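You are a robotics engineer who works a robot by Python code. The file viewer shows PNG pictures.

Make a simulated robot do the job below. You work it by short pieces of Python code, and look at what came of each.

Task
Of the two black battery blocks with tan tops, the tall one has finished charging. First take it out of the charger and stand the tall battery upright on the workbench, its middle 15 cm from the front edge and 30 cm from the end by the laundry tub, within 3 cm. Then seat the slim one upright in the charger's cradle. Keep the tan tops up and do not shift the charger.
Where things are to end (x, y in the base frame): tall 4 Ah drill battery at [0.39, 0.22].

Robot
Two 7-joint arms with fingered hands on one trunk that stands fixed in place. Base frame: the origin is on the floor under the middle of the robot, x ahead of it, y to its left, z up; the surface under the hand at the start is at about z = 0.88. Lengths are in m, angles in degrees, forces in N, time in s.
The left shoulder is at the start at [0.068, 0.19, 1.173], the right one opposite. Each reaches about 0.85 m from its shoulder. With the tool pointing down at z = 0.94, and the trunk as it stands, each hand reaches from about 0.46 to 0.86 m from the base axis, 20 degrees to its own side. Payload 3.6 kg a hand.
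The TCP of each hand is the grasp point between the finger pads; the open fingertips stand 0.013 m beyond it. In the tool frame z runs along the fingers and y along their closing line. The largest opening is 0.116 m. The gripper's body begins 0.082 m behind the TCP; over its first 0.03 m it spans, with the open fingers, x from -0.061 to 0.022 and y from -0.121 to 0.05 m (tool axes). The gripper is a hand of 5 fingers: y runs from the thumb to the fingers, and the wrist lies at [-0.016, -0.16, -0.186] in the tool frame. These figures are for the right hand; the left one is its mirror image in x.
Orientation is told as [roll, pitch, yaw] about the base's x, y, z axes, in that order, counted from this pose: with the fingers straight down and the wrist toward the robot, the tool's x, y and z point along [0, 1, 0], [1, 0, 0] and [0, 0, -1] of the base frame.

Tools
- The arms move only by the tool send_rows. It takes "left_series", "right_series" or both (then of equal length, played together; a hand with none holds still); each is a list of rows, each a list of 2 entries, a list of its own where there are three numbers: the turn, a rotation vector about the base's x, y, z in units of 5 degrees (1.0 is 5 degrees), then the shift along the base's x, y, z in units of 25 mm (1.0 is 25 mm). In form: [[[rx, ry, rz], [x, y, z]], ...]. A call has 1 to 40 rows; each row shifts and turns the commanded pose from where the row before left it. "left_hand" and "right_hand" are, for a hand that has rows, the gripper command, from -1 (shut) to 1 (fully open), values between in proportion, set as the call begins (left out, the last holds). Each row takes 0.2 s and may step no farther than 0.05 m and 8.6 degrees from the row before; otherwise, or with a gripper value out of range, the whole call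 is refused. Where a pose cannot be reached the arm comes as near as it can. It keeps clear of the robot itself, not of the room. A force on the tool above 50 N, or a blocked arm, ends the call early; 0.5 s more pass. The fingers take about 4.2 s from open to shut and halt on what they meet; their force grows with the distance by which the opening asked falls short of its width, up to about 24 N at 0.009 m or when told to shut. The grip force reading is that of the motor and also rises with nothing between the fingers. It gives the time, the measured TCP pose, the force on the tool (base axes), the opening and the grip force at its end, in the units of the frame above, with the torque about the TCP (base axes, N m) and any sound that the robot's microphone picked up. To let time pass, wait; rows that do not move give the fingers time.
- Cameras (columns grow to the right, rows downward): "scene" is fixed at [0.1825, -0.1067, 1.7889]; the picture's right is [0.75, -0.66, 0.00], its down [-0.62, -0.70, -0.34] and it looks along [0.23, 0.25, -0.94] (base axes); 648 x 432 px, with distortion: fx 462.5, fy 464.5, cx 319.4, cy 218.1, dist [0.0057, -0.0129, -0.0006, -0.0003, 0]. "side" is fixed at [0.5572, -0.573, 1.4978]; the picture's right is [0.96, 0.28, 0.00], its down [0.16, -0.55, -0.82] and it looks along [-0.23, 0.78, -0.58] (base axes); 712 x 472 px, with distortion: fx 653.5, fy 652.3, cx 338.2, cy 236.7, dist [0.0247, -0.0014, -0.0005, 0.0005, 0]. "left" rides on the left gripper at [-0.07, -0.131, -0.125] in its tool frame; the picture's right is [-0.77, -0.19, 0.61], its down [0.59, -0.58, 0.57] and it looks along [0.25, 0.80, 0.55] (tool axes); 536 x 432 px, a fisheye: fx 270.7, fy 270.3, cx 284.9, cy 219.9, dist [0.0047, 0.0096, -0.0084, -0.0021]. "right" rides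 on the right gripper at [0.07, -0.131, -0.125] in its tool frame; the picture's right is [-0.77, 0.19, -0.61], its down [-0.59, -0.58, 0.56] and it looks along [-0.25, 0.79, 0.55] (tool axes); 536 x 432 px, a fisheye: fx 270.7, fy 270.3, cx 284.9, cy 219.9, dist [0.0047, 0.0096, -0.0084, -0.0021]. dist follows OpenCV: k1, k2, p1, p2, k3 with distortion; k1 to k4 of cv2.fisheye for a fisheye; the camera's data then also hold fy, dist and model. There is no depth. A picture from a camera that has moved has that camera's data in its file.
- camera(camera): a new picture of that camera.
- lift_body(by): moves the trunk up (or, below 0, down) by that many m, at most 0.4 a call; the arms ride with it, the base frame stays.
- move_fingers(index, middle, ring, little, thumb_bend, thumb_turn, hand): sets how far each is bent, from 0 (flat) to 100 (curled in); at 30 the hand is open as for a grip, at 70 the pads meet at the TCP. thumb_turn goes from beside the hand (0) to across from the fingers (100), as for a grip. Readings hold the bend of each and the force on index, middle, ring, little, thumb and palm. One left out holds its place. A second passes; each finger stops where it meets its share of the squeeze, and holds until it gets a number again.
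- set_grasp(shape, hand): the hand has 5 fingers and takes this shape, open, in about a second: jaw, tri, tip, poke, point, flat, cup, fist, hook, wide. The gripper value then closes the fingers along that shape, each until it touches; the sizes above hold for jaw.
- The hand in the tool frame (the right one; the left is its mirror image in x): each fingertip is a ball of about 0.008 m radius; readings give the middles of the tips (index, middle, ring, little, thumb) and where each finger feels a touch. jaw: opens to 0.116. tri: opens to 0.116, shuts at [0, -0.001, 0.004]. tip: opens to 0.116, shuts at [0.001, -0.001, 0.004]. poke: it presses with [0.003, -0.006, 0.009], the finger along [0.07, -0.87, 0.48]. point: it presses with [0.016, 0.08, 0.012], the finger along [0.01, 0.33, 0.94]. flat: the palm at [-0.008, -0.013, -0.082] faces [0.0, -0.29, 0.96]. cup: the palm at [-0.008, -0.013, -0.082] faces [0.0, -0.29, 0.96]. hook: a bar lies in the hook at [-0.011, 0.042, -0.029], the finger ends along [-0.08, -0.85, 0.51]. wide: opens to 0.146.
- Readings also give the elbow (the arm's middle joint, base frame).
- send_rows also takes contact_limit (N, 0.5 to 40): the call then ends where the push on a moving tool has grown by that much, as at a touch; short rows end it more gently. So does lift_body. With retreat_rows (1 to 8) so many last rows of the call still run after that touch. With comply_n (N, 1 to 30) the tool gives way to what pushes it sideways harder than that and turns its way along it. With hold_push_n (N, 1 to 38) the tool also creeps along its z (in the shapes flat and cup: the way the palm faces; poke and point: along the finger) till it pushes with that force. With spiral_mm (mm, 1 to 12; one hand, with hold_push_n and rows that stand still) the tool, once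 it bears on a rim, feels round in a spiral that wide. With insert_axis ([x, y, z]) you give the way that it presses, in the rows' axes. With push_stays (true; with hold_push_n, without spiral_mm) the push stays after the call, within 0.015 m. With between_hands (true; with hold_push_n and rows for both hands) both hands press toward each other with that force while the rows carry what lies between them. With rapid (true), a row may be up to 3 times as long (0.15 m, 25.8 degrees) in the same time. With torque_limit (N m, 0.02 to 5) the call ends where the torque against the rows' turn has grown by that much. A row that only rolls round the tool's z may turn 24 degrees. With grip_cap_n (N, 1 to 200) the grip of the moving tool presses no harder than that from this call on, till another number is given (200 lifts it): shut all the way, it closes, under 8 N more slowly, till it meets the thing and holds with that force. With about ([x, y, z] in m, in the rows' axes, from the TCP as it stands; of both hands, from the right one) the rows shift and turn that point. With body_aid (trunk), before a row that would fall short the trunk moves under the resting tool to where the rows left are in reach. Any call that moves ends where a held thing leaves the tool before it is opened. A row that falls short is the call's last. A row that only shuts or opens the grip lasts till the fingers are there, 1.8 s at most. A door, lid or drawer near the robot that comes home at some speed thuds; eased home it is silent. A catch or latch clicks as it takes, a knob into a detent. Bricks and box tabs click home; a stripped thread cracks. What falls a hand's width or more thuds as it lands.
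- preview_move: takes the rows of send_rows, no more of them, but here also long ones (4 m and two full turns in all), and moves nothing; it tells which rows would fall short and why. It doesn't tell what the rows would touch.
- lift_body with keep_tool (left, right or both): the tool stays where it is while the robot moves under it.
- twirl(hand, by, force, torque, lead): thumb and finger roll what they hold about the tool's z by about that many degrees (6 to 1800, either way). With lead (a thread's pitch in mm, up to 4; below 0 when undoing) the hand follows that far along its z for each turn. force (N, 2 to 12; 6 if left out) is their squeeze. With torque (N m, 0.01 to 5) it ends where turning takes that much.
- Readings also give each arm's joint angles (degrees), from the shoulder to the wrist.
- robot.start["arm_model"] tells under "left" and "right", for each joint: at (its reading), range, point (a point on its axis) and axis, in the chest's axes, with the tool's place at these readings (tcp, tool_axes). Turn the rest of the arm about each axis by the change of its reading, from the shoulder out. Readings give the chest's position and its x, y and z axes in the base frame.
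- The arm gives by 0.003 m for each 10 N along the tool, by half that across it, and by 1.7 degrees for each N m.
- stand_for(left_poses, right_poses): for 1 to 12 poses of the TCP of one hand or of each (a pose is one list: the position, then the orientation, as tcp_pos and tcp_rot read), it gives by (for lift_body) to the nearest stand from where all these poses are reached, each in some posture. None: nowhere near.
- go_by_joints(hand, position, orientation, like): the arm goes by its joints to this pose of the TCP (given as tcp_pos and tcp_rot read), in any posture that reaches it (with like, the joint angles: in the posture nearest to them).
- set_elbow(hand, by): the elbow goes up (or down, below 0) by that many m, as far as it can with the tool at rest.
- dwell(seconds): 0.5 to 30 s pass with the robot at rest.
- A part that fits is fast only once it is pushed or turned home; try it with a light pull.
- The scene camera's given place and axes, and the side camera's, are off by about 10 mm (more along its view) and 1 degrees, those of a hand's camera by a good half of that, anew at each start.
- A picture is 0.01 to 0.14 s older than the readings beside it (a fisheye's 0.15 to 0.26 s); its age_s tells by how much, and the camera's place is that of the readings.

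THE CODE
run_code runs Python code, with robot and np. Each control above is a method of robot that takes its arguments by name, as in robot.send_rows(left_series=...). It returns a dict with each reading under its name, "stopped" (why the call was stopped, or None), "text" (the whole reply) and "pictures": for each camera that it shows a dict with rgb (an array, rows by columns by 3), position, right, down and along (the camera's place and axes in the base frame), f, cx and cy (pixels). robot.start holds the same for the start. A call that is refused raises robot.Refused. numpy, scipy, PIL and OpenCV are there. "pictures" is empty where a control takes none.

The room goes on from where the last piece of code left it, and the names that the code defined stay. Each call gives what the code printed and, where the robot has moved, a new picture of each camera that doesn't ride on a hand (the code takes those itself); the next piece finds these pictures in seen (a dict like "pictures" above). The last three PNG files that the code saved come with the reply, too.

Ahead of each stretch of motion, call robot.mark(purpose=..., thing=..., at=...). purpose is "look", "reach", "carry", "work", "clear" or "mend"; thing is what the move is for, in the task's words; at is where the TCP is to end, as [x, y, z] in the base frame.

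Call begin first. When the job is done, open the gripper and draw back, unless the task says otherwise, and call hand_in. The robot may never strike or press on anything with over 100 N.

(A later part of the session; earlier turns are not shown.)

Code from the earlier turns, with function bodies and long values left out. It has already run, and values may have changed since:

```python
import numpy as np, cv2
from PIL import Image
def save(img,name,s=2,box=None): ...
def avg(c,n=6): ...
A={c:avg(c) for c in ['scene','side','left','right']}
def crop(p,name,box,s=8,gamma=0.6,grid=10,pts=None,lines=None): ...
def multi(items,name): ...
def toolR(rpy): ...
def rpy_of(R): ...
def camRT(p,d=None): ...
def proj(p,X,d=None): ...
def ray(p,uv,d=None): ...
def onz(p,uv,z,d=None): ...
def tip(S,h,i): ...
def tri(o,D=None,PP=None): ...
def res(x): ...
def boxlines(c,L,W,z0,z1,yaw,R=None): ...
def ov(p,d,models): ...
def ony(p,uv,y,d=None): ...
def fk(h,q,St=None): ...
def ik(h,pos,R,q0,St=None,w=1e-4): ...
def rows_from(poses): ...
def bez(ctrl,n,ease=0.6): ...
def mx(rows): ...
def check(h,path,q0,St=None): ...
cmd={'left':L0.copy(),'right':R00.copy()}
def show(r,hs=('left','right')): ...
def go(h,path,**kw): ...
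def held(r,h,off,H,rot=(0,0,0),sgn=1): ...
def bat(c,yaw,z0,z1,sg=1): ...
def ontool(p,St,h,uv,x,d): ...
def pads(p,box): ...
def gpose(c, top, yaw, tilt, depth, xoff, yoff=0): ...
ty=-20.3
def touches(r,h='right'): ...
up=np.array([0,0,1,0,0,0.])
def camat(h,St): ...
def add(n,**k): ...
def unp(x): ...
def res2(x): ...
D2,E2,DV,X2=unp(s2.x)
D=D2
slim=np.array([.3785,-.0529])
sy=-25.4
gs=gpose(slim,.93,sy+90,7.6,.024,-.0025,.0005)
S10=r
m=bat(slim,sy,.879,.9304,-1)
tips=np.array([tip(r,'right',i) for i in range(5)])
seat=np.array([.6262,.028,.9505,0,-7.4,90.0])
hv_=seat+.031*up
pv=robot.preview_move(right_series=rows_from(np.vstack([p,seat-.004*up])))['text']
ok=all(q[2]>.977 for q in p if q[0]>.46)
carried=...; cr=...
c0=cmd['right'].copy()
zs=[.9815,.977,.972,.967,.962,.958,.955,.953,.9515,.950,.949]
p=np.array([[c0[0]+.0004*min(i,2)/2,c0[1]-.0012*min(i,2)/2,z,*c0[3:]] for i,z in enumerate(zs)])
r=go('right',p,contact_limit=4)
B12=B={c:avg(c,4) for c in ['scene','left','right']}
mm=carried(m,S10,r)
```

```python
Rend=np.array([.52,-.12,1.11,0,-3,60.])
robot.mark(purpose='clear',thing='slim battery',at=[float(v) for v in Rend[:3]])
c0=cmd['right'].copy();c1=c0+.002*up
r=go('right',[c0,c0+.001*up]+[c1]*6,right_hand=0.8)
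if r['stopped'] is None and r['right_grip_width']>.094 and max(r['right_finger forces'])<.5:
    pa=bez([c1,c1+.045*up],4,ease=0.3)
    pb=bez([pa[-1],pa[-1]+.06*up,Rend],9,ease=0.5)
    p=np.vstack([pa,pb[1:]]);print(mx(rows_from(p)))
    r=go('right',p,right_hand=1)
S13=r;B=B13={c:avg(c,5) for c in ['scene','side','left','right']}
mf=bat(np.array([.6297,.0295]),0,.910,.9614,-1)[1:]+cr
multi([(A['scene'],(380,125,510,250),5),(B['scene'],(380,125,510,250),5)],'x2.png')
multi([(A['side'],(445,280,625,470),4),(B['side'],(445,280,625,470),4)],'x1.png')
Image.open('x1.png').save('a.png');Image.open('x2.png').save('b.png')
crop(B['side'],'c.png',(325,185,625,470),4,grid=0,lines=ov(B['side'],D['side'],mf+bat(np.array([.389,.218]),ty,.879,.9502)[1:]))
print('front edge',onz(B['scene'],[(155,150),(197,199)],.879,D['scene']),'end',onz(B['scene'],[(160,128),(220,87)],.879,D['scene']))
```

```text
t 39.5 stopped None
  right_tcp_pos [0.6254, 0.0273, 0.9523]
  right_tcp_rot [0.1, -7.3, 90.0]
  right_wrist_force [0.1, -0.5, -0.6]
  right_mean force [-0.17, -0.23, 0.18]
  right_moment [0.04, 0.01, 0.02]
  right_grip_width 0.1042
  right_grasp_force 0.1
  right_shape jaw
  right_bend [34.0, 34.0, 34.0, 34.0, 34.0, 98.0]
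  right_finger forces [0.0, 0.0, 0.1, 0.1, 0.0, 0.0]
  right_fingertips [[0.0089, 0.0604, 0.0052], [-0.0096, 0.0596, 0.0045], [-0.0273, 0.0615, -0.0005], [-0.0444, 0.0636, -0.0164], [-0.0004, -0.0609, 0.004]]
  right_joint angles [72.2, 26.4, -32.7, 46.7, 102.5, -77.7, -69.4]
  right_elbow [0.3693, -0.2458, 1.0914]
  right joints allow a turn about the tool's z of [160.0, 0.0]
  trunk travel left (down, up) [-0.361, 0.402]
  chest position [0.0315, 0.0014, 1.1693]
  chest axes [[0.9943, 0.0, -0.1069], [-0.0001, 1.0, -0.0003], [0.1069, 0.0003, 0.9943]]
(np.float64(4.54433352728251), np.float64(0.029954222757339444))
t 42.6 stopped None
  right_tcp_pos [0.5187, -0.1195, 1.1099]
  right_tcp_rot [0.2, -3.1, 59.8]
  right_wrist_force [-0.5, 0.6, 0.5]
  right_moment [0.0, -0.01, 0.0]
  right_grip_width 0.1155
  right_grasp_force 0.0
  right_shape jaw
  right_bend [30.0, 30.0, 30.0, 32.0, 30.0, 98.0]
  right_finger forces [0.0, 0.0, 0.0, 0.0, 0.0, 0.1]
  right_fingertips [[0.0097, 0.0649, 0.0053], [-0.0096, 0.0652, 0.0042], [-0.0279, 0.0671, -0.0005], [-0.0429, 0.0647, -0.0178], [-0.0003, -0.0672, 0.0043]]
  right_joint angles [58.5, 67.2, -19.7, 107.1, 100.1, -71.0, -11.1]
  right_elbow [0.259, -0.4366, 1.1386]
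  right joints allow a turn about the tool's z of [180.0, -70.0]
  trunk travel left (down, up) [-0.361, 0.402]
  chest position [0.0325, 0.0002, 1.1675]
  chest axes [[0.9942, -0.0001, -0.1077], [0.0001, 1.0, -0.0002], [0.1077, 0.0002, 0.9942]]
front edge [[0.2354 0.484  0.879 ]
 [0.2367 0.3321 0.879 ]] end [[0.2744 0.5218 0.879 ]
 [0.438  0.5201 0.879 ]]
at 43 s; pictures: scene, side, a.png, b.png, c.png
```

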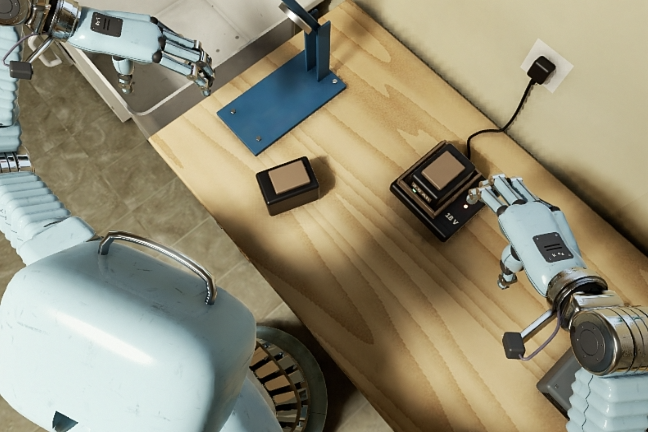

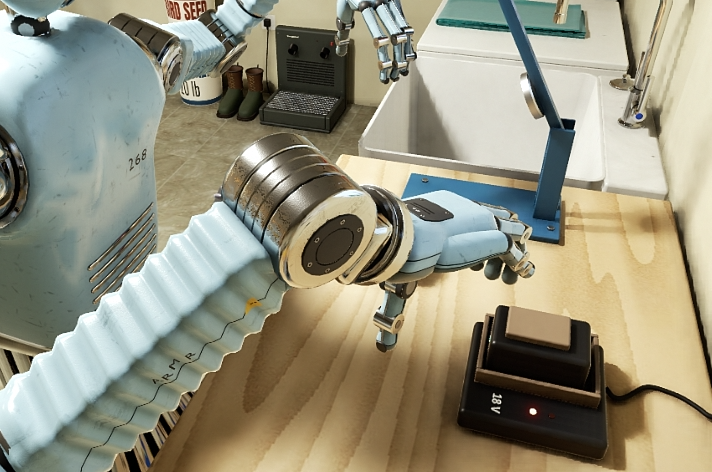

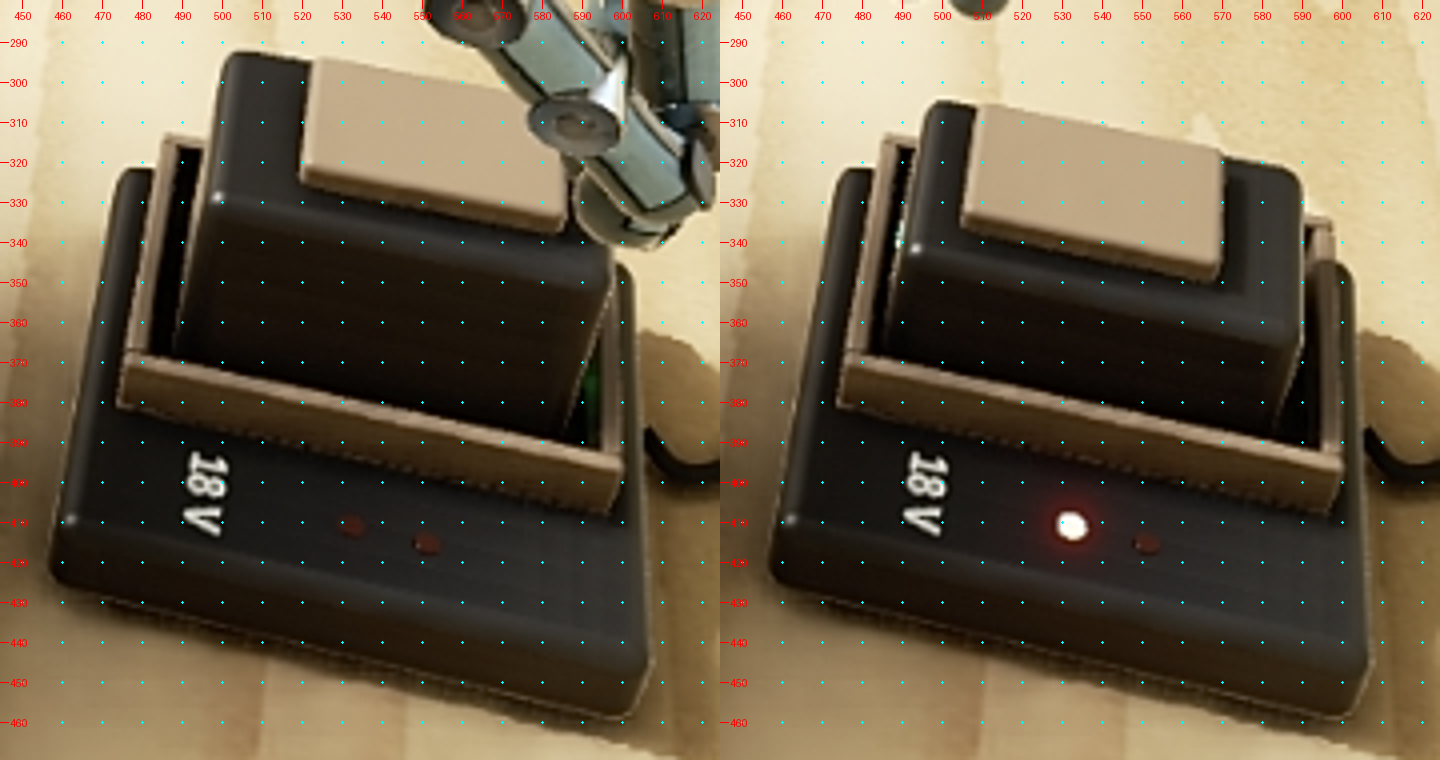

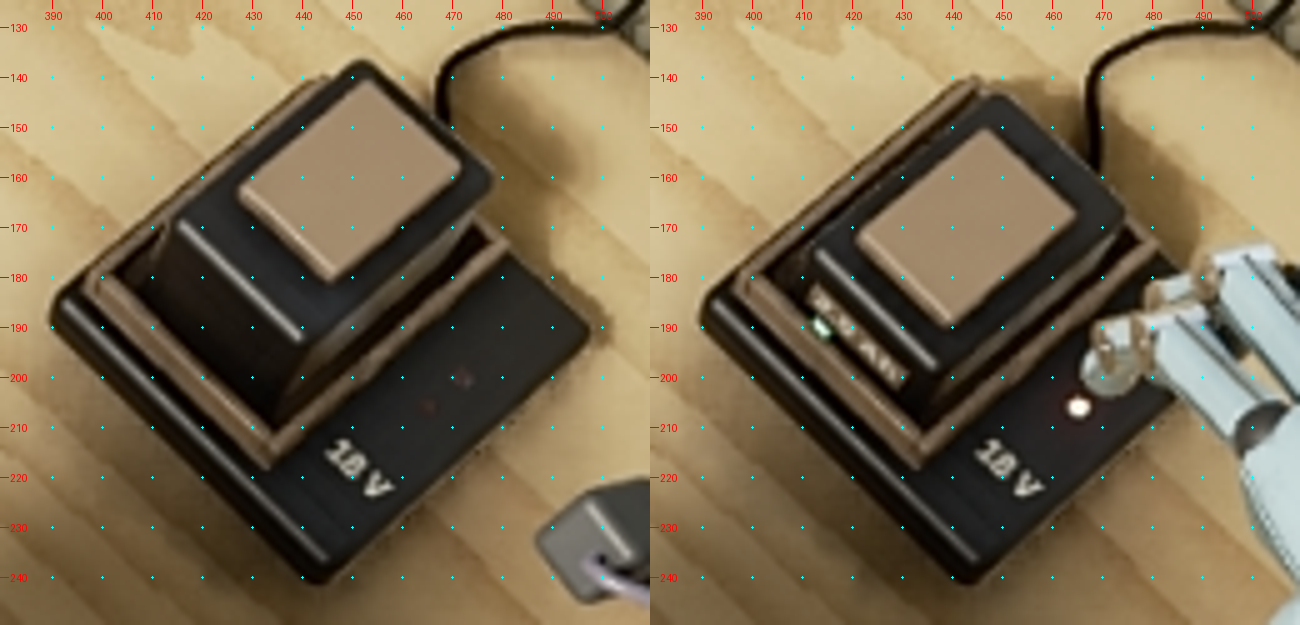

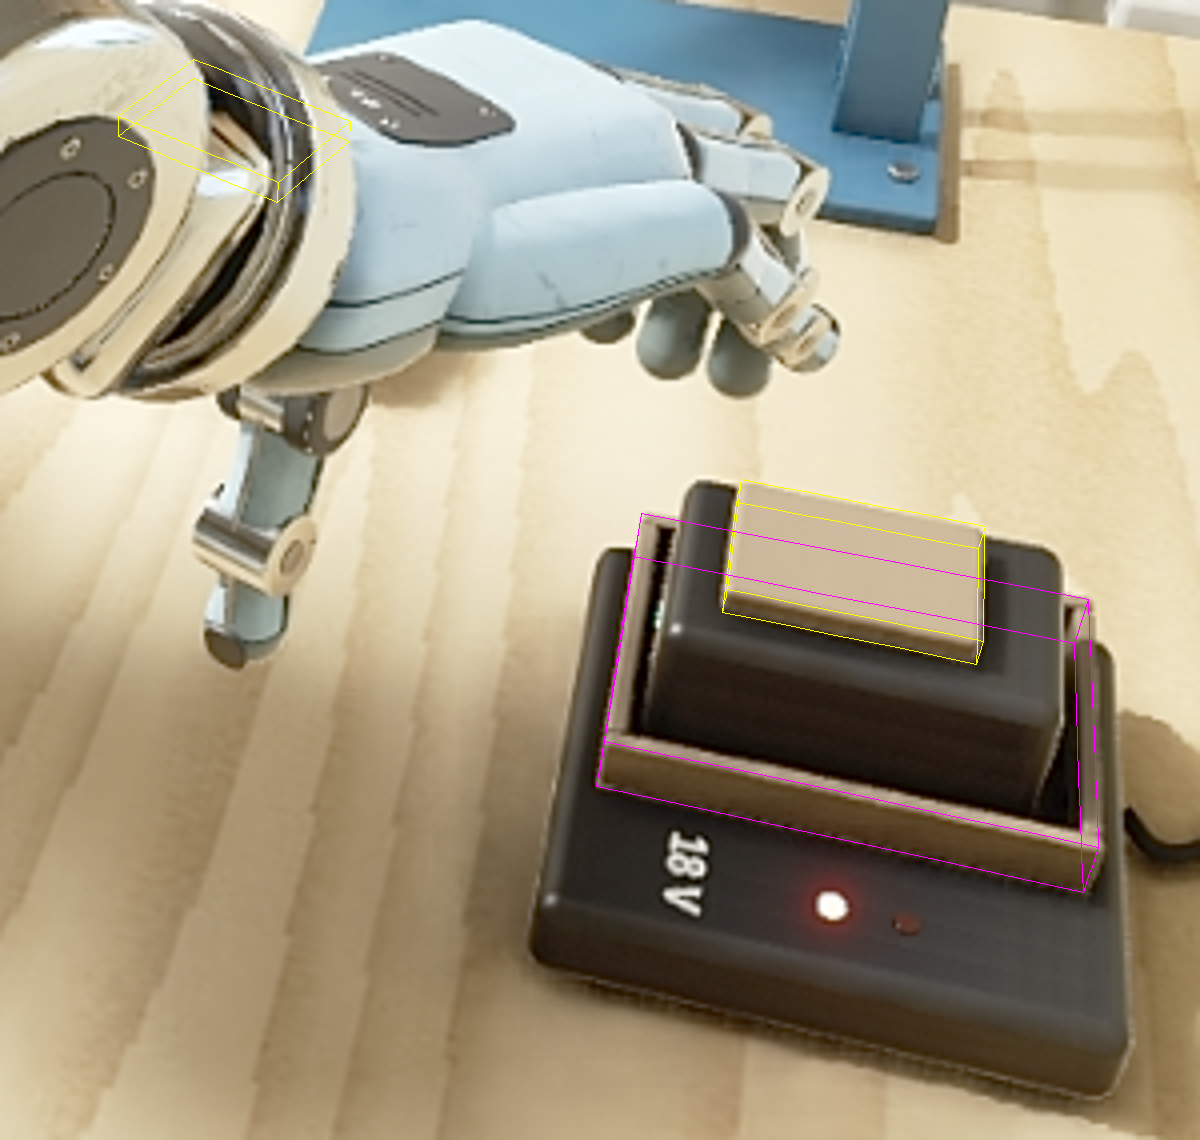

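Request:
hand_in()

```text
Handed in.
```

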